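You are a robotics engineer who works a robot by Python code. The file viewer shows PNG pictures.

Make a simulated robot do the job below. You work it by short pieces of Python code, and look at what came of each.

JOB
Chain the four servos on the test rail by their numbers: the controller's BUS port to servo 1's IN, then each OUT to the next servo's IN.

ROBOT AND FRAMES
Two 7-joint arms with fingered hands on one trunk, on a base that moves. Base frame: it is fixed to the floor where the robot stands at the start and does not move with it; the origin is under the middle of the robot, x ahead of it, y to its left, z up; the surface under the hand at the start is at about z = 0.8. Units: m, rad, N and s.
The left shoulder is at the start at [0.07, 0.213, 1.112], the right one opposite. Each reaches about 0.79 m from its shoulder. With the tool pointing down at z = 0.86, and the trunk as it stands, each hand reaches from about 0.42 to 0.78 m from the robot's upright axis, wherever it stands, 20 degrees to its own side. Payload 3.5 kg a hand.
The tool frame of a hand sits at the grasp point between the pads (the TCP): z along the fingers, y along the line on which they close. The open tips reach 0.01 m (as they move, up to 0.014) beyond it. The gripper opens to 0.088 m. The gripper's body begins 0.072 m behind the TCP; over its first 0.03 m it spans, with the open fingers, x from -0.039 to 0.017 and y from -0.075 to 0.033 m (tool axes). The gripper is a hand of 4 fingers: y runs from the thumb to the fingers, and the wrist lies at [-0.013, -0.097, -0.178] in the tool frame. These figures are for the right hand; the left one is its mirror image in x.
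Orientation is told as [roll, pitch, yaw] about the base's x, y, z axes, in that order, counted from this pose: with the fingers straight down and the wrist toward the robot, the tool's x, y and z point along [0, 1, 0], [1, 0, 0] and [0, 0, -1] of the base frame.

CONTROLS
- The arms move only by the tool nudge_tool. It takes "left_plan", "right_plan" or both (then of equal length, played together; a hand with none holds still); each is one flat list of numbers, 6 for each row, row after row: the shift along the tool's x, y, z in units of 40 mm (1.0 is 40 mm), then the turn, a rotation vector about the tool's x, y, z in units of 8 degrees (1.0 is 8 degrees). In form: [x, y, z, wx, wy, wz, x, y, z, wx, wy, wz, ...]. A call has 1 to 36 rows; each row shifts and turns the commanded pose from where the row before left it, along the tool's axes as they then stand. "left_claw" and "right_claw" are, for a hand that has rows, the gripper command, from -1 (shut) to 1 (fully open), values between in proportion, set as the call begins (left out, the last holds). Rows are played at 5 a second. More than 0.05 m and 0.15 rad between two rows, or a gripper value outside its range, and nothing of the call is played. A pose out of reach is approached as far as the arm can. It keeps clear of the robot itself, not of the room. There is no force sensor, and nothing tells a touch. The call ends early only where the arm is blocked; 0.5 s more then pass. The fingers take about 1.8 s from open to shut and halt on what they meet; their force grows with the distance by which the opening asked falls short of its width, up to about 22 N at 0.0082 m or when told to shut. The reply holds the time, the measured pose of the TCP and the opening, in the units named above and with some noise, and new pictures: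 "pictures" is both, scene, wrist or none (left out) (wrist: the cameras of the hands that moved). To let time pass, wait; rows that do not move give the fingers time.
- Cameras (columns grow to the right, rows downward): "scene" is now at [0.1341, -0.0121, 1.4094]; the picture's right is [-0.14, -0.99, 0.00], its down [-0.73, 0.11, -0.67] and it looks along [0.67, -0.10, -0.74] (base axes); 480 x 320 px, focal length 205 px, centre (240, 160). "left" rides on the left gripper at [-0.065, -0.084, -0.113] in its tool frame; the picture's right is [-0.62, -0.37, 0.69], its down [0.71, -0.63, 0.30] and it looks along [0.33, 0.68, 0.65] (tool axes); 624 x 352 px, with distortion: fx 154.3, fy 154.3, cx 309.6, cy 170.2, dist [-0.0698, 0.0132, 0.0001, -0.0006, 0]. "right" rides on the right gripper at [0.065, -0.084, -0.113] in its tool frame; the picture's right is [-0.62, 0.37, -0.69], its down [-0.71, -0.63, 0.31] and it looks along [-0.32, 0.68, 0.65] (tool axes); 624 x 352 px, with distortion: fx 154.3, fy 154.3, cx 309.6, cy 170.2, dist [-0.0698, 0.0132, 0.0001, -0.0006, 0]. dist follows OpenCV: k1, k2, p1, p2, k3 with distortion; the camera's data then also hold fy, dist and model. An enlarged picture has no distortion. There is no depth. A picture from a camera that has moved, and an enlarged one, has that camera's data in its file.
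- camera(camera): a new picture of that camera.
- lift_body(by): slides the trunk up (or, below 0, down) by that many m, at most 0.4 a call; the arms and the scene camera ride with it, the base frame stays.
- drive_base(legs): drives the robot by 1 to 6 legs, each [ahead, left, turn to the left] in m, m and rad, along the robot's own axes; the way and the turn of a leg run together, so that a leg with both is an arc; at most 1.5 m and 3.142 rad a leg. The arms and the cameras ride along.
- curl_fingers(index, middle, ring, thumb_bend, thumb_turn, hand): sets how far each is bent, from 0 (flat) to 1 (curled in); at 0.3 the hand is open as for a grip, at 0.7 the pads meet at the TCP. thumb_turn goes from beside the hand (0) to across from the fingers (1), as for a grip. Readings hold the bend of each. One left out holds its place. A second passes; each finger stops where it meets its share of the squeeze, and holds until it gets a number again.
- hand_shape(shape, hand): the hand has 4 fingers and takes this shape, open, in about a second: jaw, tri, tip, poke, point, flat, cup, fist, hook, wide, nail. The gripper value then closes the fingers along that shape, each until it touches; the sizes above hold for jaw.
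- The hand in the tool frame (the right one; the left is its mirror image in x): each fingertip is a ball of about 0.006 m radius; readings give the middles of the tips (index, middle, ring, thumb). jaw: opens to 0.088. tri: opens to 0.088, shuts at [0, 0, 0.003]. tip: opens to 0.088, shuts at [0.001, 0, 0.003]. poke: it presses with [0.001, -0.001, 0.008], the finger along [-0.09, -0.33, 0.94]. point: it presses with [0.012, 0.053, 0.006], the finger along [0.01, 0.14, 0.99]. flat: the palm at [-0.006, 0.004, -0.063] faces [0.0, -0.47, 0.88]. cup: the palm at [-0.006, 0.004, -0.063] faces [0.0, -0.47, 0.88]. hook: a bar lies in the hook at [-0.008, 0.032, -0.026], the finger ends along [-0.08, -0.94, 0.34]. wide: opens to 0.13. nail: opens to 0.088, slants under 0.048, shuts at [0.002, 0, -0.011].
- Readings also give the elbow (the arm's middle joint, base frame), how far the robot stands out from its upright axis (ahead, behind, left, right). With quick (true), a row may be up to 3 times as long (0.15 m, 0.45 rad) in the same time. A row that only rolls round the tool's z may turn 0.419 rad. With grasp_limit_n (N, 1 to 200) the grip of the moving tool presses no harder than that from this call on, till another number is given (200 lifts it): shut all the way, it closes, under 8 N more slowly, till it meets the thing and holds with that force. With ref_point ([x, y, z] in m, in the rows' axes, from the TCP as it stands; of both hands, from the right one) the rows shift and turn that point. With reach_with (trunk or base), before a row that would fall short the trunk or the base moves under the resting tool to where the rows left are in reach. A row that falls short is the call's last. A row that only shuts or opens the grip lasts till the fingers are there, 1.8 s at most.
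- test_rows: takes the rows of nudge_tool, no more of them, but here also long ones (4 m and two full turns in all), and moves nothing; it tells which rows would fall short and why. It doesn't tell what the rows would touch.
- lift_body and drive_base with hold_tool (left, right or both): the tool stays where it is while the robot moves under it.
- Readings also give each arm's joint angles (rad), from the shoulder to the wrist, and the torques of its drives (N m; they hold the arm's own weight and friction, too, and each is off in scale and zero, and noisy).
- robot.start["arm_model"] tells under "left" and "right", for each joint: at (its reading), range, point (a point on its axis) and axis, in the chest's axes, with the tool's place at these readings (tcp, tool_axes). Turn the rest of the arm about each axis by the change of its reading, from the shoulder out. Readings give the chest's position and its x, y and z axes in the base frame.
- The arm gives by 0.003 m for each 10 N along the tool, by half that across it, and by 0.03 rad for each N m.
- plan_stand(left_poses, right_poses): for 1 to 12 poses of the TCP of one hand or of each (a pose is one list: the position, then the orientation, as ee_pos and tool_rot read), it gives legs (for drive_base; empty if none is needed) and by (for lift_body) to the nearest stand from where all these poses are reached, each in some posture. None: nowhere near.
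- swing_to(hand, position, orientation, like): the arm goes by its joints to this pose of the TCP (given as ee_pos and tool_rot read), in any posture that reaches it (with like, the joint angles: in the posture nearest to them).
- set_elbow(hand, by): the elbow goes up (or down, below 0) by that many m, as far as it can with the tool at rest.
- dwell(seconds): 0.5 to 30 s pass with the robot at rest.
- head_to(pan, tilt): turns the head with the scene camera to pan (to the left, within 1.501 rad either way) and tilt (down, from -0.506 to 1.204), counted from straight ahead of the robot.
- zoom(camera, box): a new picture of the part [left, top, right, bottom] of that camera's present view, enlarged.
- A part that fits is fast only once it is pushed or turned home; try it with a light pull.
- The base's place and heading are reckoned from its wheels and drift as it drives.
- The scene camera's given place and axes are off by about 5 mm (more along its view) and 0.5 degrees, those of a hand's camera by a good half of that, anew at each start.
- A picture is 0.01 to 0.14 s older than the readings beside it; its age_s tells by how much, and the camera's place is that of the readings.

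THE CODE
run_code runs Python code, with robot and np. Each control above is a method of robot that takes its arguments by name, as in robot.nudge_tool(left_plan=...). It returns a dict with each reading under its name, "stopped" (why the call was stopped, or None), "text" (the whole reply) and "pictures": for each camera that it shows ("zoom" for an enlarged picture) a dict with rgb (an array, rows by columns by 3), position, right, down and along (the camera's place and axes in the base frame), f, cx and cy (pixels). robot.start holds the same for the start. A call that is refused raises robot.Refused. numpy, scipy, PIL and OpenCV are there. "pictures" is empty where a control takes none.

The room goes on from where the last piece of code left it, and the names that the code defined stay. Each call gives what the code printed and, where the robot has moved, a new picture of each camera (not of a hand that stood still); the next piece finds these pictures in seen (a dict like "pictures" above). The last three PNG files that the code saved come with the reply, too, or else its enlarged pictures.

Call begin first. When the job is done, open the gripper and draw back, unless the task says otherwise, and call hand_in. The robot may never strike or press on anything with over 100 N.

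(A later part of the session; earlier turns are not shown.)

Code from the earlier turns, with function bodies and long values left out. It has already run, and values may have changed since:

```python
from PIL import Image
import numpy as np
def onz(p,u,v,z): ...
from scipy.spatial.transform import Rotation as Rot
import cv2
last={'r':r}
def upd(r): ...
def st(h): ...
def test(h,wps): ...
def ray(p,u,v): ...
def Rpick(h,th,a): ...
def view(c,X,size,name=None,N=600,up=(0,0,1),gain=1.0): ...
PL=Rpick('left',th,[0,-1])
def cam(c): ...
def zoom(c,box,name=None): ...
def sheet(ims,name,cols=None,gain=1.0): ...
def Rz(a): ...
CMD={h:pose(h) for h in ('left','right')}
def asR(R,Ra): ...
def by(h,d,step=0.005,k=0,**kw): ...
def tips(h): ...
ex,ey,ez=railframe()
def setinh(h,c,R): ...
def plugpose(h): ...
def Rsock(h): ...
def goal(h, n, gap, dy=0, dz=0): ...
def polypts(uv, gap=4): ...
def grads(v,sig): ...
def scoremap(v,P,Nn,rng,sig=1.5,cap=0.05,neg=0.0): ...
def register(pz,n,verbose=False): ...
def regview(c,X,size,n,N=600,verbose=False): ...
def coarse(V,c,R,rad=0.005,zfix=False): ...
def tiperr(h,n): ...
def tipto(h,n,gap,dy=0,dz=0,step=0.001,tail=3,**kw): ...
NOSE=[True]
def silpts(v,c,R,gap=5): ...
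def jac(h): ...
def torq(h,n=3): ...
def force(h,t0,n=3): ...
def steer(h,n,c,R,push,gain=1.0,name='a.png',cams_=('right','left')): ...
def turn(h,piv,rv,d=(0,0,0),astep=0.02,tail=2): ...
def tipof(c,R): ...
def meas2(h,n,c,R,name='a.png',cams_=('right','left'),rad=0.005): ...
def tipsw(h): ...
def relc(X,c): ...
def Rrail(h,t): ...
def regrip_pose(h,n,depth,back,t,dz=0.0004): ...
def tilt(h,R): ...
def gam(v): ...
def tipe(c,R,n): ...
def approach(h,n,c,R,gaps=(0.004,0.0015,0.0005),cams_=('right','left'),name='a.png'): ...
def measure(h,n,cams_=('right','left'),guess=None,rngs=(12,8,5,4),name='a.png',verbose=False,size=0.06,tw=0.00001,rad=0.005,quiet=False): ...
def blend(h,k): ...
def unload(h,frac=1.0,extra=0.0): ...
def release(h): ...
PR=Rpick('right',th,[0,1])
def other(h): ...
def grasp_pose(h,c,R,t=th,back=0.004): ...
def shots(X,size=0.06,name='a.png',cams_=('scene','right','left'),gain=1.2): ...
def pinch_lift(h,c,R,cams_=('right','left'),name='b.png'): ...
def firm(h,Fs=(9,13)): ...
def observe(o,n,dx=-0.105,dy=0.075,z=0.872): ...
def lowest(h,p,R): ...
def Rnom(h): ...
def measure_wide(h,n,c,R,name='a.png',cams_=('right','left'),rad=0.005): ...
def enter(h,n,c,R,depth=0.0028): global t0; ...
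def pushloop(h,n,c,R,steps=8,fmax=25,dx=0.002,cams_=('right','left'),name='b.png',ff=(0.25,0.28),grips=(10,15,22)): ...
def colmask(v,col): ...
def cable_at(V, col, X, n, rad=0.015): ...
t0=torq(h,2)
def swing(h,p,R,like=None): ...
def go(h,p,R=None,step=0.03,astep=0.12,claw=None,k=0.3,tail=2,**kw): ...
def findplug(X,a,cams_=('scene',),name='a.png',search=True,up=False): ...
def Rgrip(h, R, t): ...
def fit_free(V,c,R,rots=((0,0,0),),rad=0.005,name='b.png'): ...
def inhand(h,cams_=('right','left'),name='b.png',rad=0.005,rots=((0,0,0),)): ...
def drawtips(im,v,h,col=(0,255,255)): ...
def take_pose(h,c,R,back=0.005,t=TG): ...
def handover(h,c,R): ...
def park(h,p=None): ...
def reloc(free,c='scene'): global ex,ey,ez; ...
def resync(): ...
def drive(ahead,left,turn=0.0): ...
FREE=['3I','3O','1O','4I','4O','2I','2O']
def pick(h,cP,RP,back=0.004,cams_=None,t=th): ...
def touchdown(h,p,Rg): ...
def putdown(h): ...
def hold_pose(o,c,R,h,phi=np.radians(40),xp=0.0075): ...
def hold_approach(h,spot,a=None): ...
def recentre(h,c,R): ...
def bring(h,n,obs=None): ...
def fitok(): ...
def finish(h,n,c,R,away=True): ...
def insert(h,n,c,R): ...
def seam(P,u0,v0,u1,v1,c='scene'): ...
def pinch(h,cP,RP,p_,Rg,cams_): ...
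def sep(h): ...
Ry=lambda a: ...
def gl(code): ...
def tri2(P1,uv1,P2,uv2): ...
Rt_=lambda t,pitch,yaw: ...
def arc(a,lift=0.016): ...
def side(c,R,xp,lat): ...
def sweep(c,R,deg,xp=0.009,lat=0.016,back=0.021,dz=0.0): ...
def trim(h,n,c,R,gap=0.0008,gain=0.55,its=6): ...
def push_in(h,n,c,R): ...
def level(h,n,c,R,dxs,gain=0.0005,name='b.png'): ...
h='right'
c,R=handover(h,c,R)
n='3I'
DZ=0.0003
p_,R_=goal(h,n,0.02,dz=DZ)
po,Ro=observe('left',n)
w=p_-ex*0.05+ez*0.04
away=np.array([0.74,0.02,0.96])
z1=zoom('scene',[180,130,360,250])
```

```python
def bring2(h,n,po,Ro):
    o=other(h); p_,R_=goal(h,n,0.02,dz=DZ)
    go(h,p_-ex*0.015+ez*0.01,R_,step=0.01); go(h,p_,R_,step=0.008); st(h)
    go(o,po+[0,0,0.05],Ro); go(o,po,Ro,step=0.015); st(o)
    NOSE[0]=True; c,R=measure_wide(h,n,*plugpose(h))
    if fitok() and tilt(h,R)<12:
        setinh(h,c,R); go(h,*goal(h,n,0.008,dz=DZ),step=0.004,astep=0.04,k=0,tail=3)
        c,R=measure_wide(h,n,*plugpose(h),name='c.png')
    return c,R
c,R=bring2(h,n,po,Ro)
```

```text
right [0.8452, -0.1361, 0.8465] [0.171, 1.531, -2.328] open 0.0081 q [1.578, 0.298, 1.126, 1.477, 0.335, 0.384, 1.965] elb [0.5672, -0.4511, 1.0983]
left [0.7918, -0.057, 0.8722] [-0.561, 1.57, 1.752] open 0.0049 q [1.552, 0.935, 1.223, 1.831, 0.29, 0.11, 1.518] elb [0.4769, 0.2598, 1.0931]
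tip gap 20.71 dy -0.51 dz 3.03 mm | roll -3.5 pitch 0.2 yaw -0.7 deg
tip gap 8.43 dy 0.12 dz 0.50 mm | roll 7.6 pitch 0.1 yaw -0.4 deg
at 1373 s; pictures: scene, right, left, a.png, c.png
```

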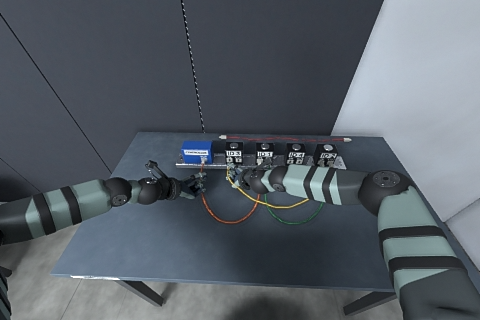

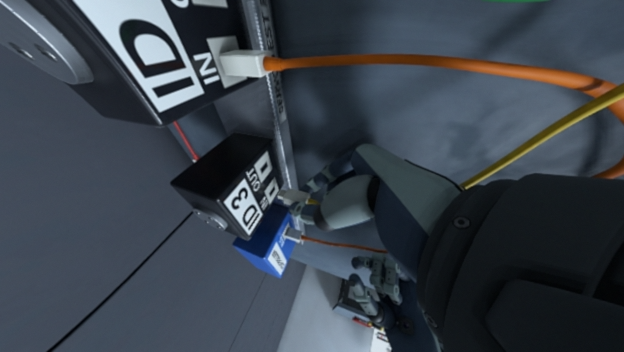

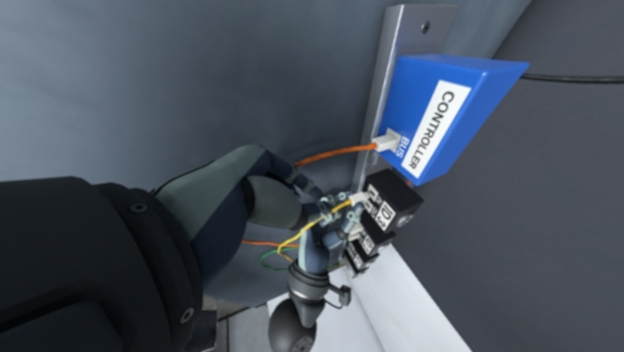

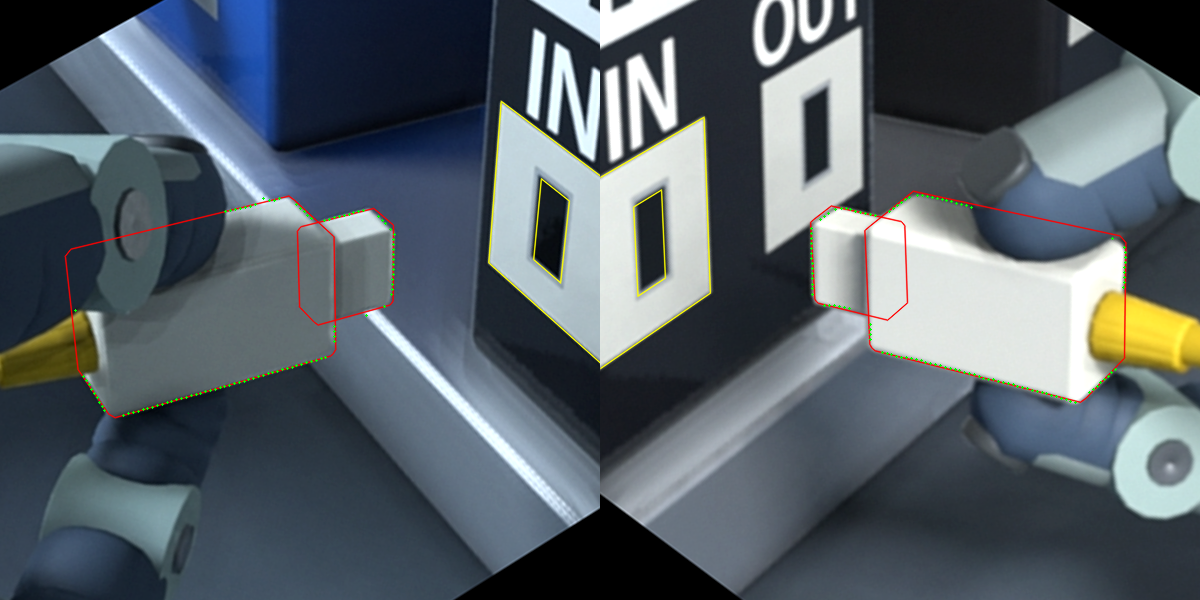

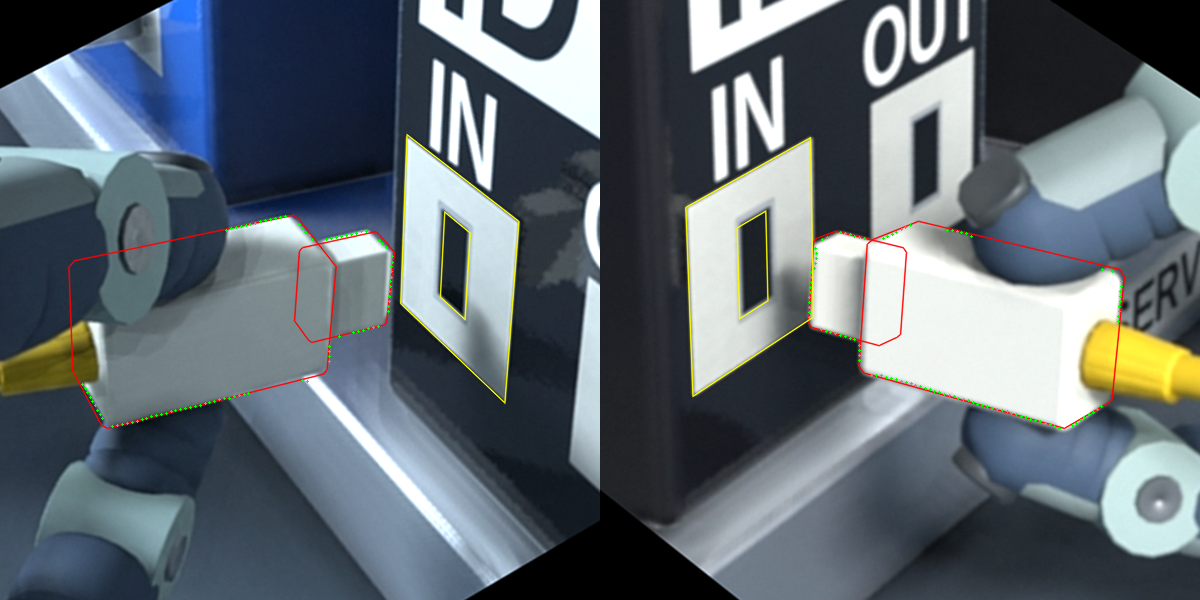

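```python
def square(h,n,c,R,gap=0.005,gain=0.6,its=4,tol=1.6):
    NOSE[0]=True
    for i in range(its):
        rv=Rot.from_matrix(Rsock(h)@R.T).as_rotvec(); e=np.array([-gap,0,DZ])-tipe(c,R,n)
        if tilt(h,R)<tol and np.abs(e).max()<0.0015: break
        piv=tipof(c,R); d=(ex*e[0]+ey*e[1]+ez*e[2])*0.8; dR=Rot.from_rotvec(gain*rv).as_matrix()
        p,Rt=CMD[h]; go(h,piv+dR@(p-piv)+d,dR@Rt,step=0.003,astep=0.03,k=0,tail=3)
        c,R=measure(h,n,guess=(piv+dR@(c-piv)+d,dR@R),rngs=(12,8,5,4),rad=0.003,name='b.png',quiet=True); print('   tips',tips(h))
        if not fitok(): break
    return c,R
c,R=square(h,n,c,R)
```

```text
tip gap 4.86 dy -0.70 dz -0.24 mm | roll -0.5 pitch -0.3 yaw 0.2 deg
   tips (array([0.0003, 0.0109, 0.0039]), array([ 0.0003, -0.012 ,  0.0022]))
at 1375 s; pictures: scene, right, b.png
```

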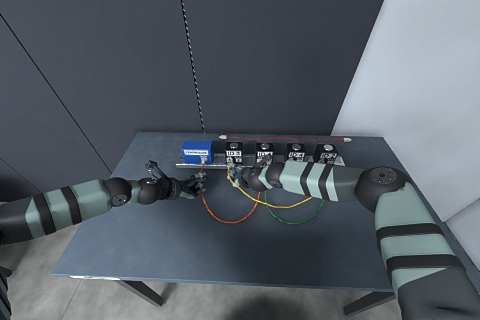

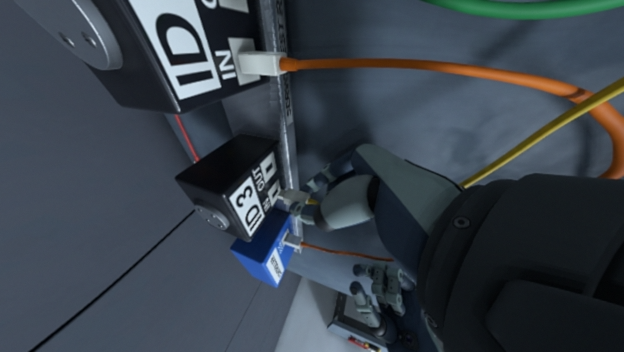

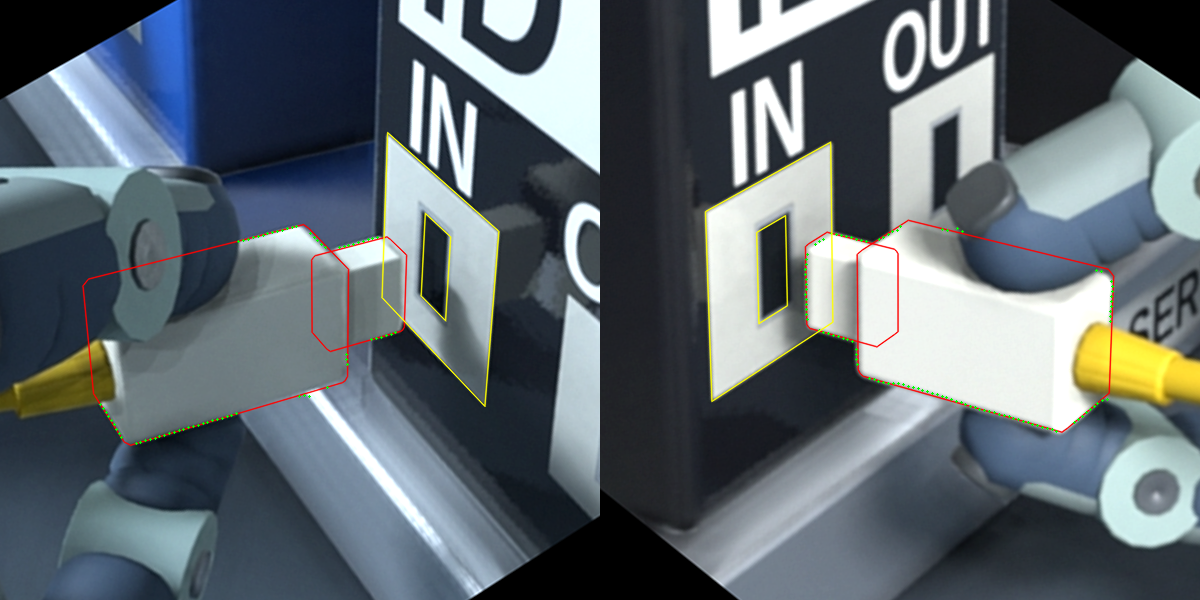

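```python
DZ=0.00015
def trim(h,n,c,R,gap=0.001,gain=0.65,its=7):
    NOSE[0]=True
    for i in range(its):
        e=np.array([-gap,0,DZ+0.0001])-tipe(c,R,n)
        if abs(e[1])<0.00035 and abs(e[2])<0.00035 and abs(e[0])<0.0012: return c,R,True
        d=gain*(ex*e[0]+ey*e[1]+ez*e[2]); by(h,d,step=0.002,tail=3)
        c,R=measure(h,n,guess=(c+d,R),rngs=(10,6,4,4),rad=0.002,name='b.png',quiet=True)
        if not fitok(): break
    return c,R,False
c,R,ok=trim(h,n,c,R); print(ok,tilt(h,R))
if ok and tilt(h,R)<3: c,R=enter(h,n,c,R)
```

```text
tip gap 3.21 dy 0.77 dz 0.10 mm | roll -2.2 pitch -0.4 yaw 0.3 deg
tip gap 0.97 dy -0.12 dz 0.07 mm | roll -1.8 pitch -0.4 yaw 0.7 deg
True 1.9902381899155484
F [ 4.4  1.6 -0.9] tip gap -0.95 dy -0.00 dz 0.28 mm | roll -1.7 pitch 0.7 yaw 1.6 deg
at 1378 s; pictures: scene, right, left, b.png, a.png
```

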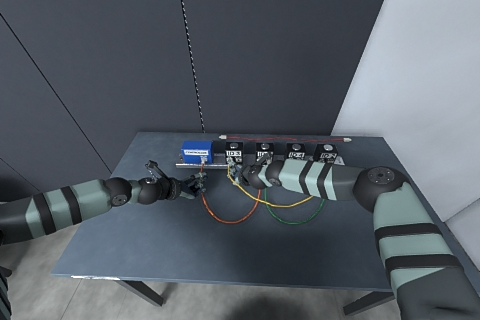

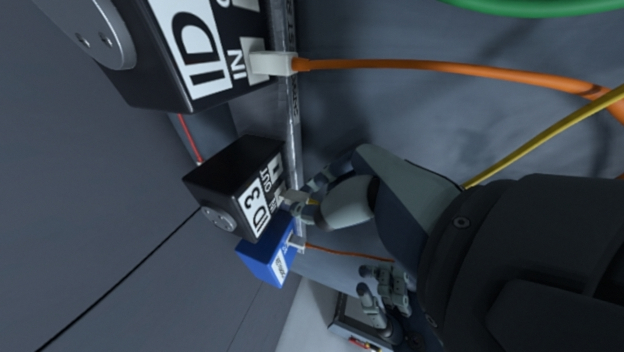

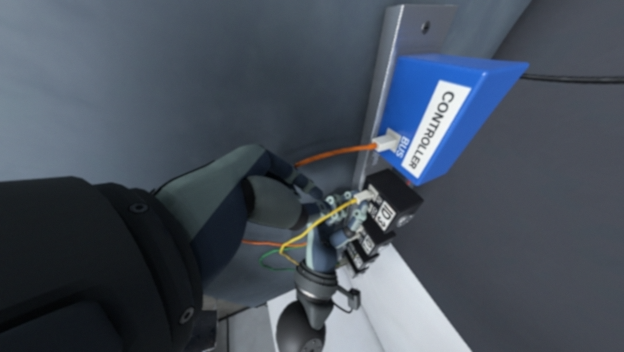

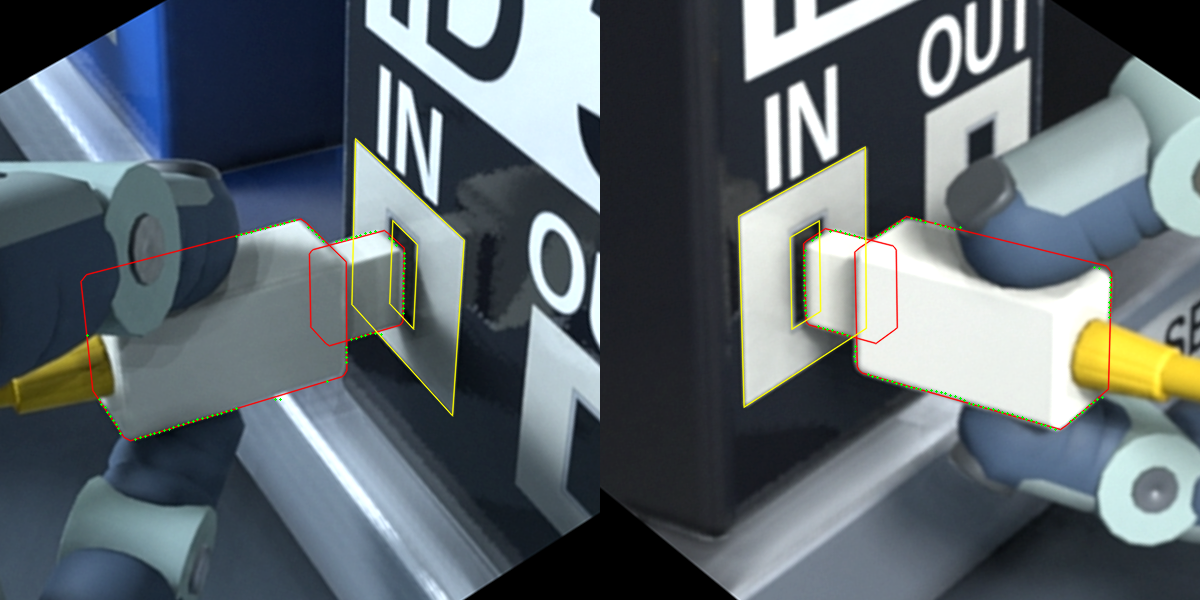

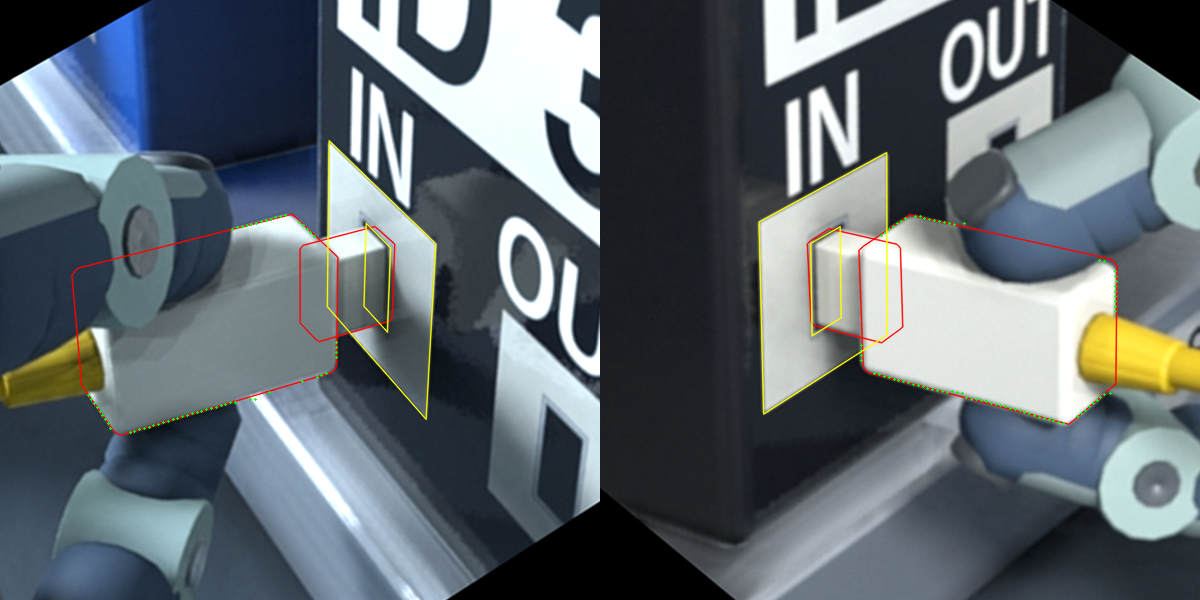

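```python
def push2(h,n,c,R,steps=12,grips=(8,11,14,18,22),fmax=26):
    sg=1 if h=='right' else -1; NOSE[0]=False
    for i in range(steps):
        d=tipof(c,R)-c; d/=np.linalg.norm(d); pit=np.degrees(d@ez); yaw=np.degrees(d@ey)
        dx=0.0015 if i<len(grips)-2 else 0.002
        if i>=len(grips) and (abs(pit)>2.5 or abs(yaw)>3): dx=0.0008
        kw=dict(claw=-1,grasp_limit_n=grips[i]) if i<len(grips) else {}
        by(h,ex*dx+dx*(-sg*0.22*ey+0.27*ez)+ez*np.clip(pit*0.00033,-0.0015,0.0015)+ey*np.clip(yaw*0.00028,-0.0012,0.0012),step=0.003,tail=2,**kw)
        F=force(h,t0,2); print('F',F,sep(h),end=' ')
        Rn=Rot.from_rotvec(0.3*Rot.from_matrix(Rsock(h)@R.T).as_rotvec()).as_matrix()@R
        c,R=measure(h,n,guess=(c+ex*0.002,Rn),rngs=(16,10,6,4),rad=0.0044,name='b.png',quiet=True)
        if not fitok() or tilt(h,R)>10 or F[0]>fmax or tipe(c,R,n)[0]>0.0072: break
    return c,R,tipe(c,R,n)[0]>0.0072
c,R,ok=push2(h,n,c,R); print(ok)
```

```text
F [ 5.   1.8 -0.9] 21.4 tip gap -1.32 dy -0.09 dz 0.38 mm | roll -2.3 pitch -0.0 yaw 1.7 deg
F [ 6.3  2.2 -1.1] 21.4 tip gap -1.44 dy -0.07 dz 0.55 mm | roll -4.8 pitch -2.5 yaw -1.2 deg
F [10.6  3.6 -1.5] 20.0 tip gap -1.87 dy -0.15 dz 0.63 mm | roll -3.0 pitch -2.7 yaw -0.7 deg
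F [11.2  3.   0.5] 20.7 tip gap -1.85 dy -0.15 dz 0.70 mm | roll -4.4 pitch -4.0 yaw -0.2 deg
F [14.3  3.6  0.9] 20.7 tip gap -1.91 dy -0.13 dz 0.75 mm | roll -3.2 pitch -4.6 yaw 0.8 deg
F [14.9  3.4  2.5] 19.5 tip gap -1.72 dy -0.22 dz 0.61 mm | roll -4.8 pitch -3.5 yaw 0.3 deg
F [17.6  4.8  1.5] 19.5 tip gap -1.78 dy -0.12 dz 0.67 mm | roll -4.5 pitch -3.8 yaw 0.2 deg
F [16.9  3.9  3.6] 20.3 tip gap -1.86 dy -0.12 dz 0.69 mm | roll -3.9 pitch -3.4 yaw 0.7 deg
F [18.3  4.3  3.6] 20.4 tip gap -1.80 dy -0.31 dz 0.63 mm | roll -3.4 pitch -2.8 yaw 0.1 deg
F [17.6  4.8  3.8] 20.0 tip gap -3.02 dy -0.39 dz 0.57 mm | roll -0.4 pitch 1.0 yaw 0.6 deg
F [20.7  5.6  3. ] 20.0 tip gap -3.44 dy -0.06 dz 0.61 mm | roll -2.5 pitch 1.0 yaw 1.8 deg
F [17.8  4.9  3.9] 20.0 tip gap -7.66 dy -0.08 dz 0.99 mm | roll -7.1 pitch 0.3 yaw 1.3 deg
True
at 1390 s; pictures: scene, right, b.png
```

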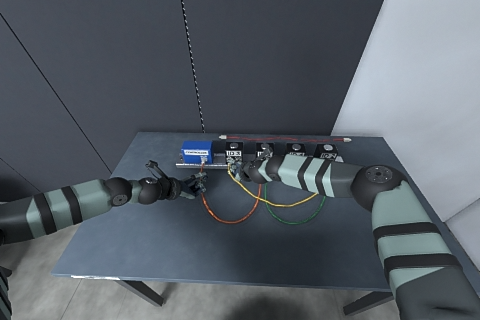

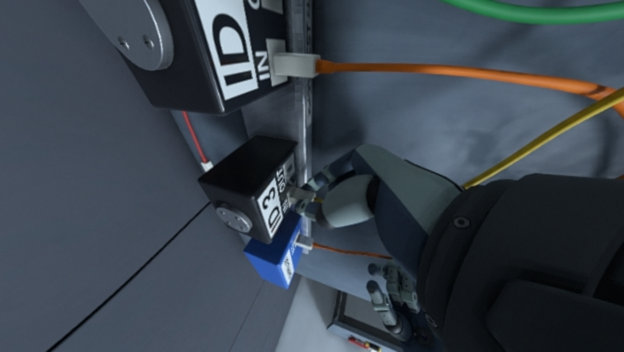

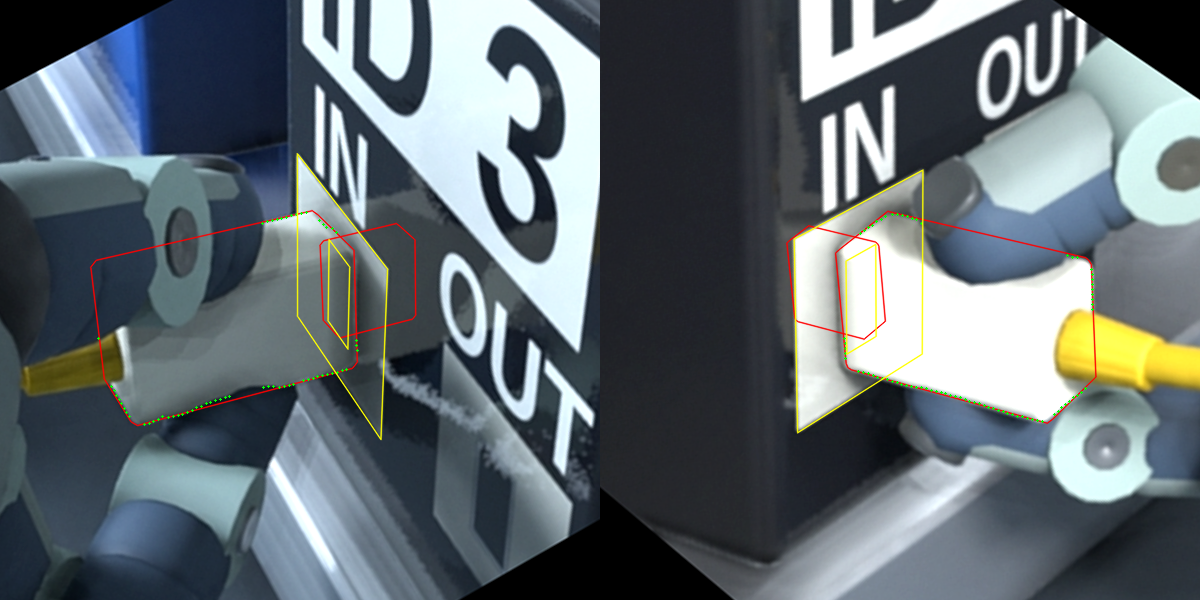

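```python
c,R,ok=finish(h,n,c,R,away=False); print(ok)
V_=shots(CMD[h][0]-ex*0.04-ey*0.02,0.2,'c.png',cams_=('scene','left'),gain=1.3)
```

```text
press F [21.5  5.5  3.1] tip gap -7.74 dy -0.50 dz 0.99 mm | roll -3.1 pitch 0.6 yaw -1.0 deg
unloaded F [4.2 0.3 3.1] tip gap -7.58 dy -0.18 dz 0.88 mm | roll -6.2 pitch 0.6 yaw 1.1 deg
pull F [-3.5 -2.2  6.5] tip gap -7.22 dy -0.06 dz 0.61 mm | roll 0.3 pitch 3.5 yaw 2.8 deg
press again F [18.9  5.1  1.4] tip gap -7.49 dy -0.10 dz 1.10 mm | roll -0.8 pitch -0.0 yaw 1.8 deg
tip gap -7.47 dy -0.12 dz 0.95 mm | roll 0.0 pitch -0.2 yaw 0.2 deg
True
at 1406 s; pictures: scene, right, left, b.png, a.png, c.png
```

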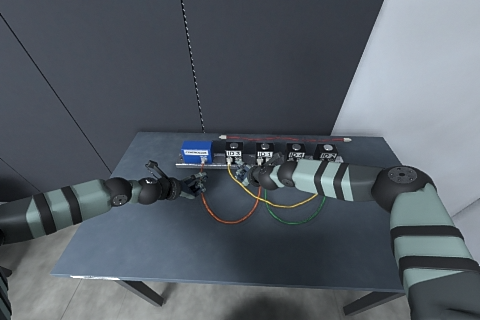

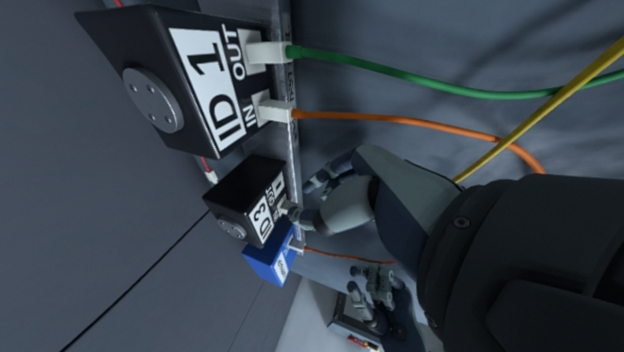

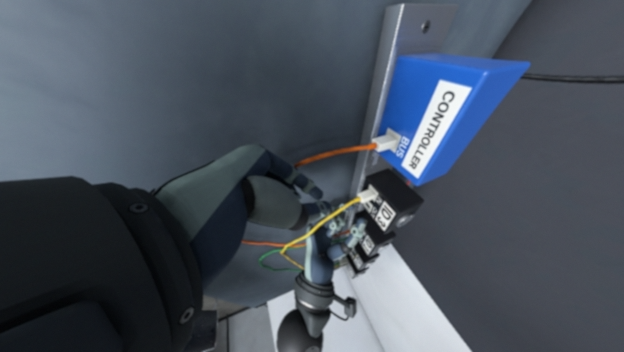

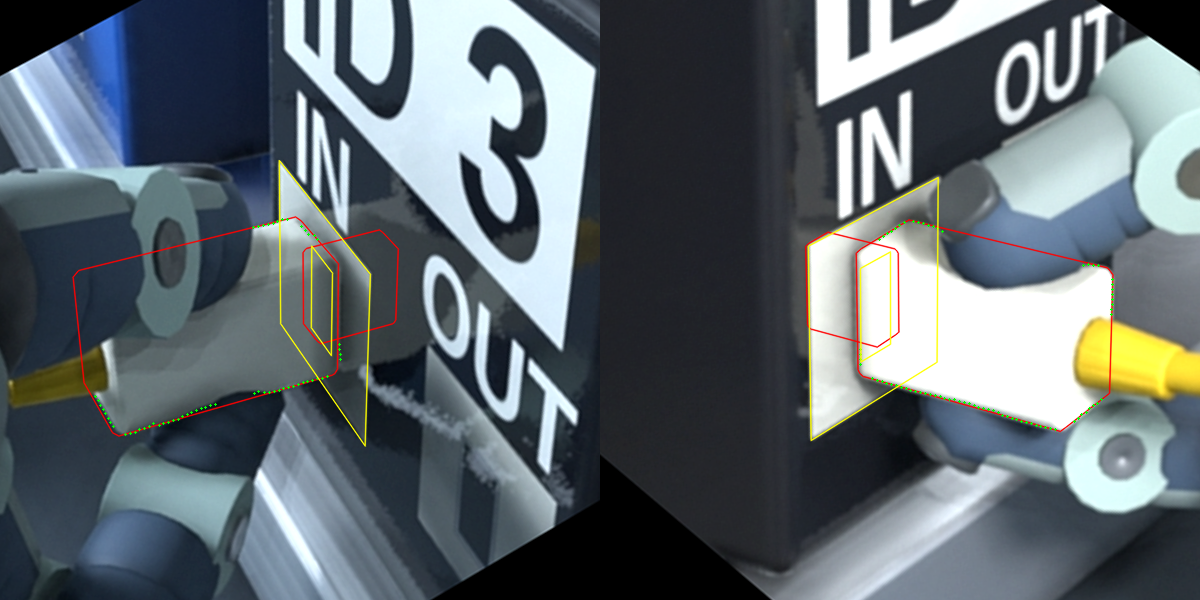

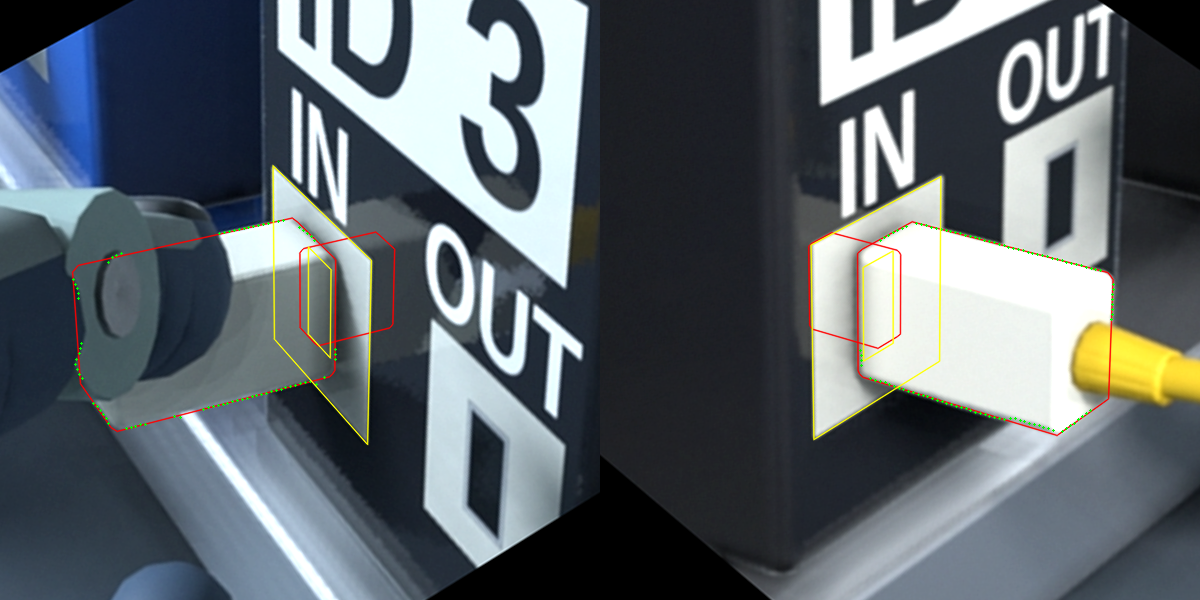

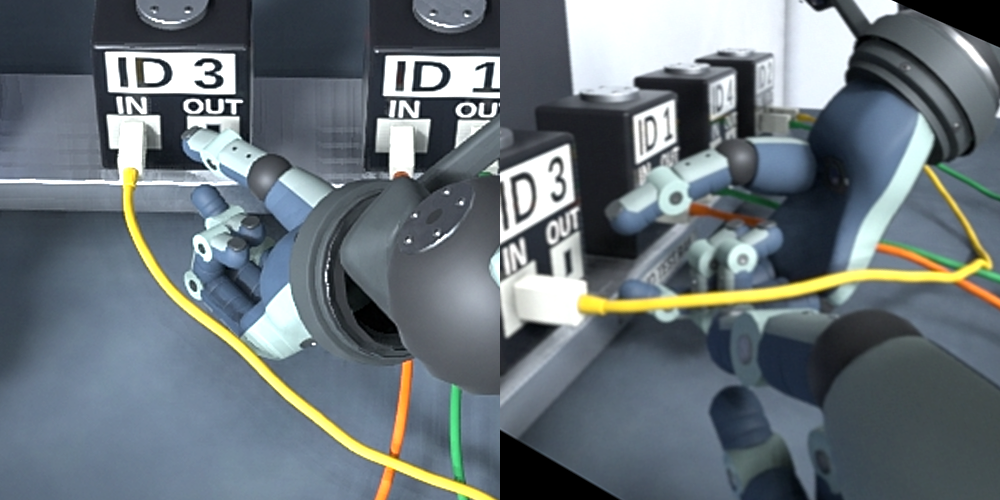

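```python
FREE.remove('3I')
by(h,-ey*0.008+ez*0.03,step=0.006); by(h,-ey*0.004-ex*0.005+ez*0.06,step=0.012,k=0.5)
by('left',[-0.02,0.02,0.07],step=0.015)
park('right'); park('left')
Ps=cam('scene'); z1=zoom('scene',[170,120,370,253]); sheet([cv2.resize(z1['rgb'],None,fx=2.5,fy=2.5)],'a.png')
```

```text
at 1422 s; pictures: scene, right, left, a.png
```

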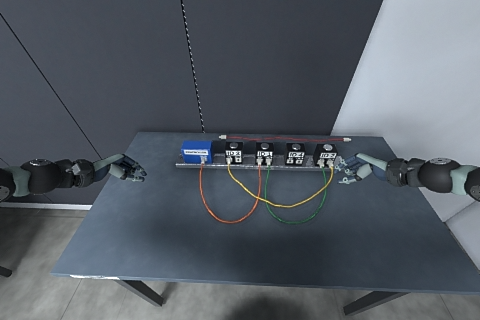

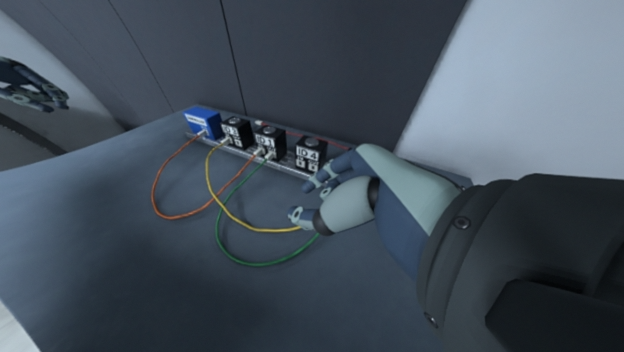

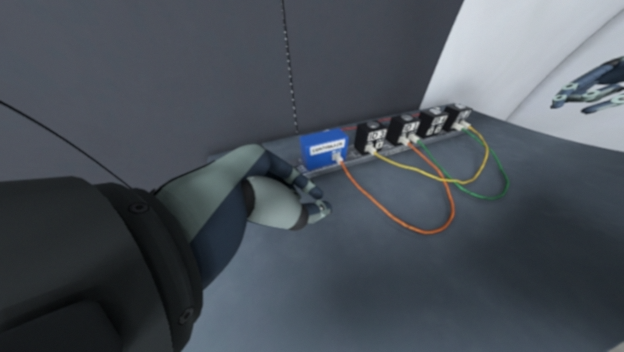

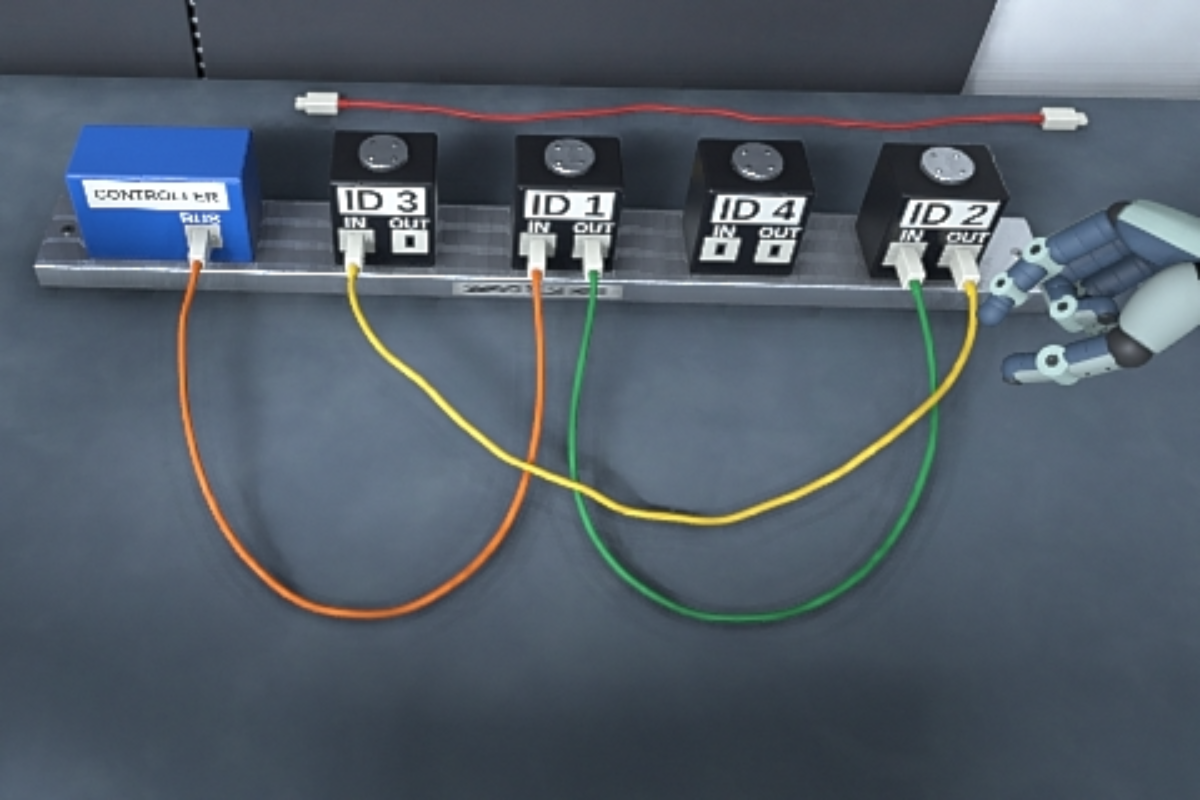

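```python
bx,by_,_=last['r']['robot x, y, heading']
go('left',[bx+0.43,by_+0.30,1.02],PL); go('right',[bx+0.45,by_-0.30,1.02],PR)
drive(0.0,-0.26); reloc(FREE)
r=upd(robot.head_to(pan=-0.2,tilt=1.0)); Ps=cam('scene'); Image.fromarray(cv2.resize(Ps['rgb'],None,fx=2.5,fy=2.5,interpolation=cv2.INTER_CUBIC)).save('a.png')
```

```text
base [0.209, -0.437, -0.011]
reloc 3 shift [ 2.1 -5.8] turn -0.0016 res 0.66
at 1431 s; pictures: scene, right, left, a.png
```

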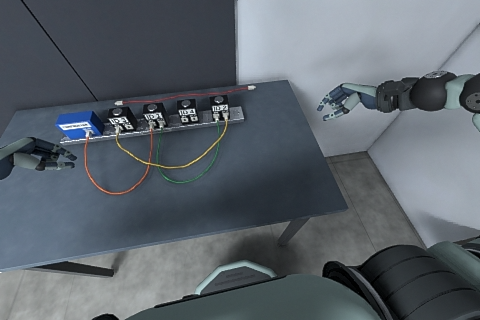

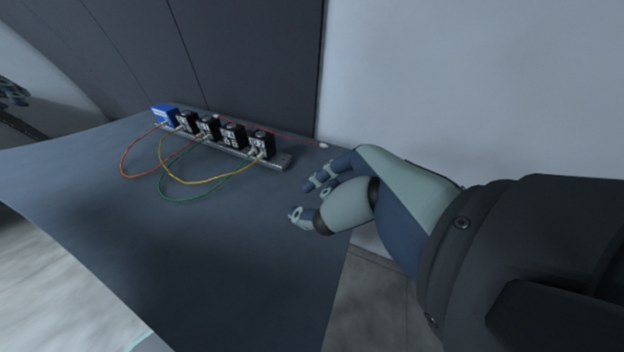

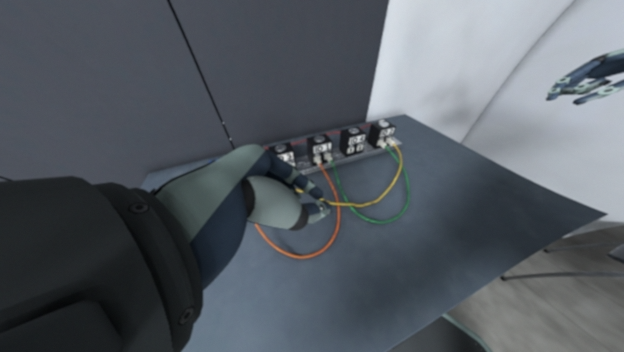

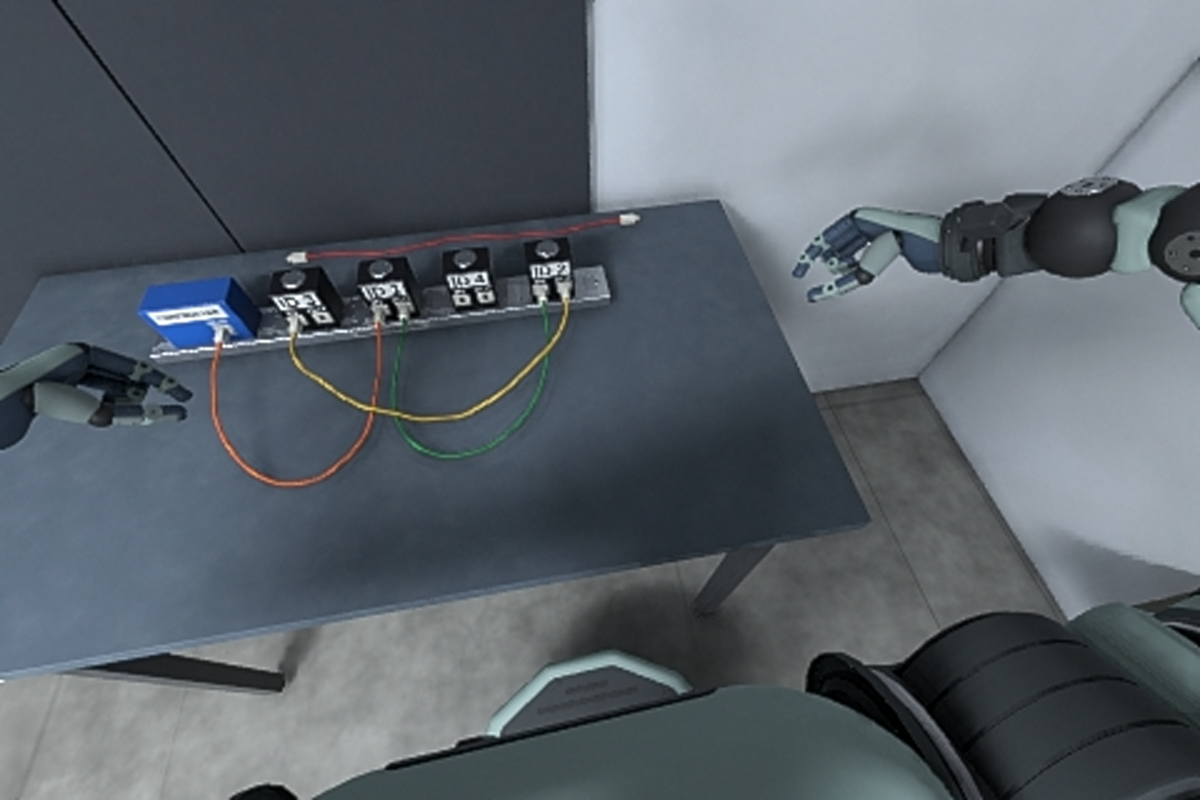

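```python
print('leg',onz(Ps,695/2.5,612/2.5,0),onz(Ps,712/2.5,615/2.5,0),'left leg',onz(Ps,283/2.5,690/2.5,0))
print('wall foot',onz(Ps,820/2.5,393/2.5,0),onz(Ps,915/2.5,379/2.5,0),'table back',onz(Ps,640/2.5,208/2.5,0.8),'front',onz(Ps,560/2.5,580/2.5,0.8))
Xr=onz(Ps,628/2.5,219/2.5,0.805)
r=upd(robot.head_to(pan=0,tilt=0.8))
cR,RR=findplug(Xr,[0,-1],('scene',),name='a.png')
```

```text
leg [ 0.52942067 -0.74407883  0.        ] [ 0.51337964 -0.78398889  0.        ] left leg [0.57189148 0.2612081  0.        ]
wall foot [ 1.08188271 -1.3497635   0.        ] [ 1.06618876 -1.68140133  0.        ] table back [ 1.09094905 -0.69389469  0.8       ] front [ 0.48061318 -0.44126719  0.8       ]
plug [ 1.0624 -0.6636  0.805 ] dir -92.4 score 0.91 [(123, 0.5)] [[0.0, -0.0, -1.6]]
at 1432 s; pictures: scene, a.png
```

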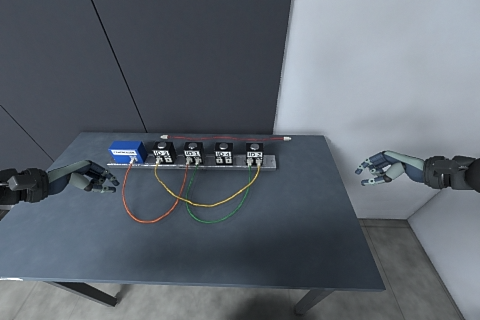

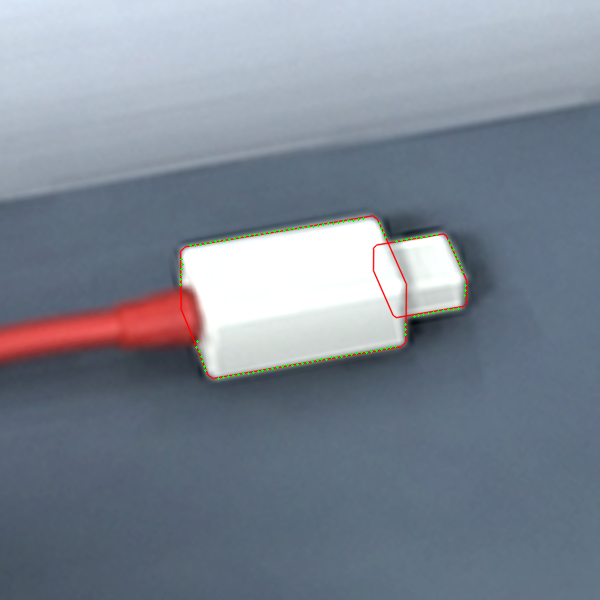

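```python
drive(0.185,0.012); reloc(FREE)
print(test('right',[([0.98,-0.76,0.92],PR)]).split('\n')[0])
go('right',[0.98,-0.76,0.92],PR)
cR,RR=findplug(cR,RR[:,0],('right','scene'),name='a.png')
Xe=np.array([1.108,-0.585,0.86]); V_=[view(k,Xe,0.10,N=600) for k in ('scene','right')]; sheet(V_,'b.png')
```

```text
base [0.3941, -0.427, -0.014]
reloc 3 shift [2.8 1.3] turn -0.0022 res 0.63
every row is in reach
plug [ 1.0636 -0.6618  0.8049] dir -92.2 score 0.97 [(129, 0.45), (125, 0.49)] [[-0.1, 0.4, -0.5], [0.1, -0.7, -1.6]]
at 1439 s; pictures: scene, right, left, a.png, b.png
```

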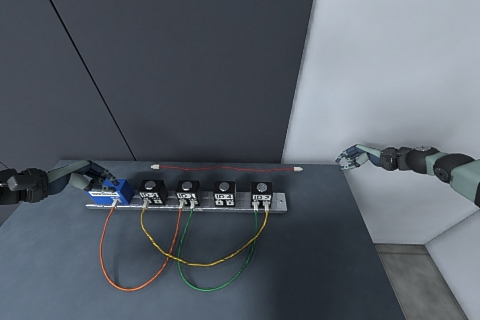

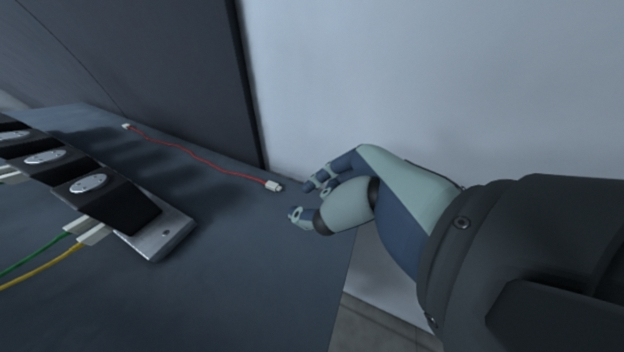

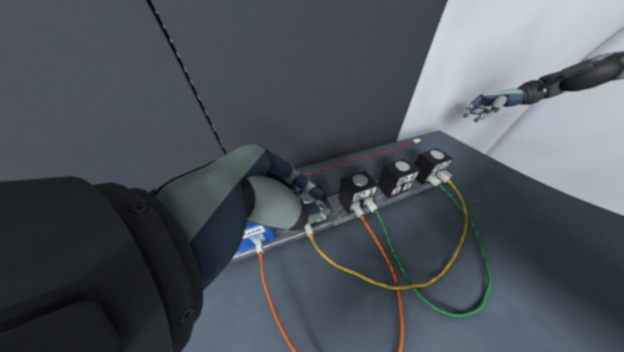

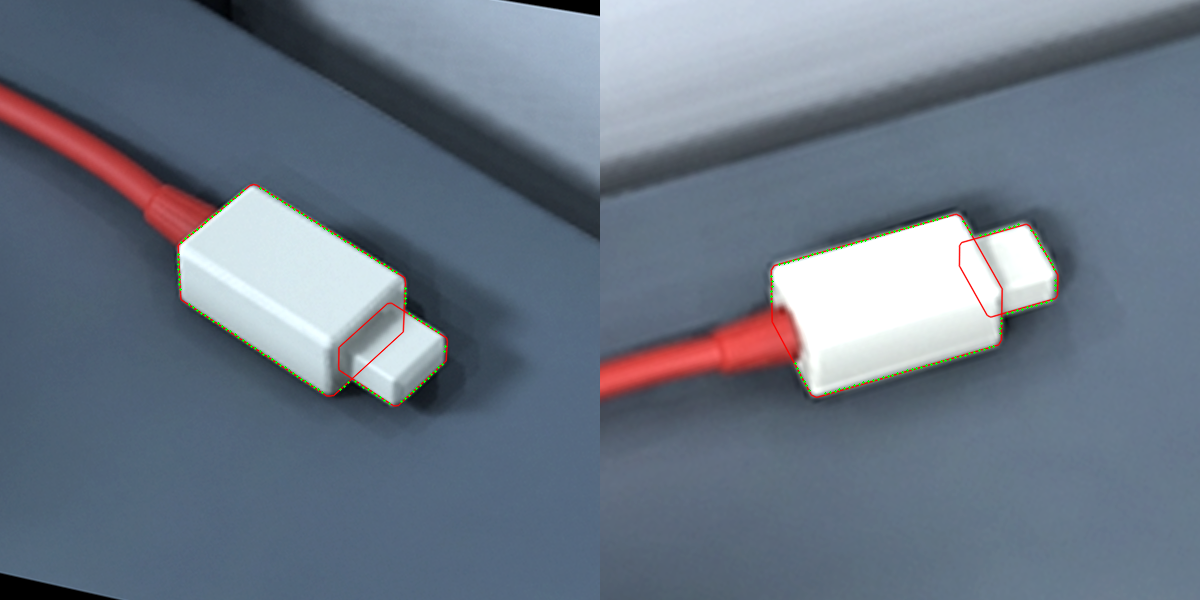

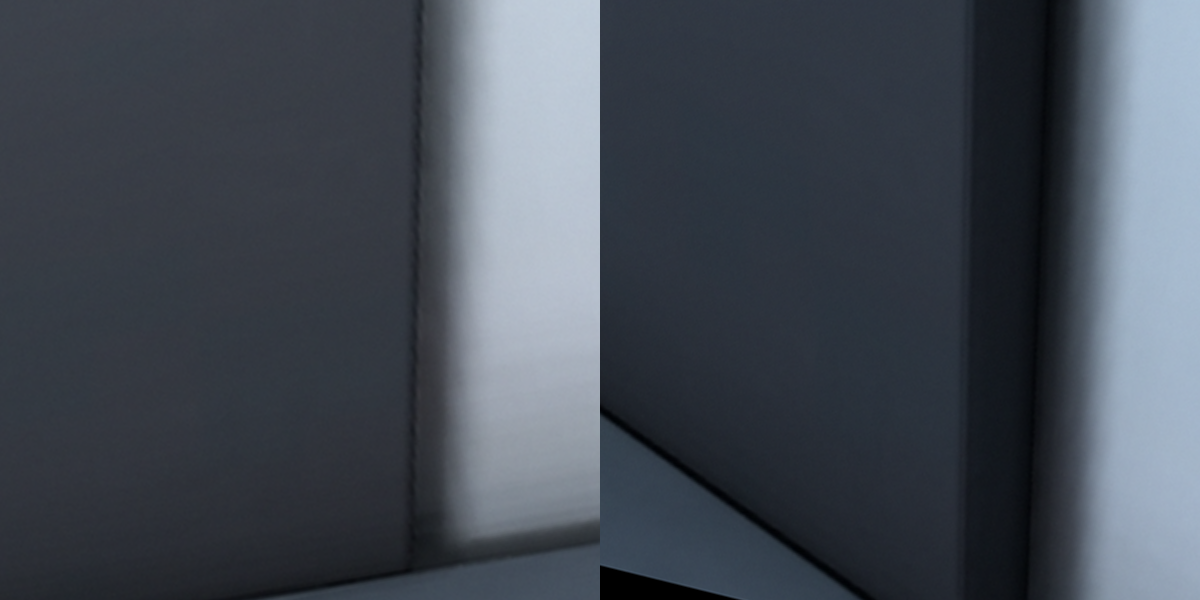

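```python
def az(v,u,w): 
    o,d=ray(v,u,w); return o[:2],d[:2]
print({k:V_[0][k] for k in V_[0] if k!='rgb'}.keys())
o1,d1=az(V_[0],415,300); o2,d2=az(V_[1],368,300); s=np.linalg.solve(np.array([d1,-d2]).T,o2-o1); E_=o1+s[0]*d1; print('panel edge',E_)
o3,d3=az(V_[1],440,300); print('wall',o3+d3*(E_[1]-o3[1])/d3[1])
```

```text
dict_keys(['position', 'right', 'down', 'along', 'f', 'cx', 'cy'])
panel edge [ 1.10421254 -0.60387257]
wall [ 1.12171074 -0.60387257]
at 1439 s; pictures: none, as the robot has not moved
```

```python
h='right'
p_,Rg=grasp_pose(h,cR,RR@Rz(np.pi),t=np.radians(45),back=-0.001)
Rt_r=lambda t,pitch,yaw: Rz(np.radians(yaw))@Ry(pitch)@Rpick('right',np.radians(t),[0,1])
print(test(h,[(p_+[-0.02,-0.02,0.05],Rg),(p_,Rg),([1.02,-0.68,0.93],Rt_r(30,-5,0)),([1.02,-0.68,1.08],Rt_r(10,-10,0)),([1.02,-0.68,1.24],Rt_r(0,-25,0))]))
go(h,p_+[-0.02,-0.02,0.05],Rg,claw=-0.46,grasp_limit_n=6,step=0.015,k=0.4)
go(h,p_+[0,0,0.03],Rg,step=0.006,k=0.4); st(h)
V_=shots(p_+[0.03,-0.03,0.06],0.16,'b.png',cams_=('scene','right','left'),gain=1.0)
```

```text
every row is in reach
right fingertips at the last pose, as now bent (base frame): [[1.034, -0.678, 1.244], [1.0, -0.685, 1.275], [0.994, -0.699, 1.28], [1.005, -0.678, 1.232]]
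right [1.0641, -0.6629, 0.8395] [0.788, 0.002, -0.036] open 0.0251 q [1.597, 0.712, 0.916, 1.03, -0.038, -0.447, -0.433] elb [0.6998, -0.8229, 1.0964]
at 1443 s; pictures: scene, right, b.png
```

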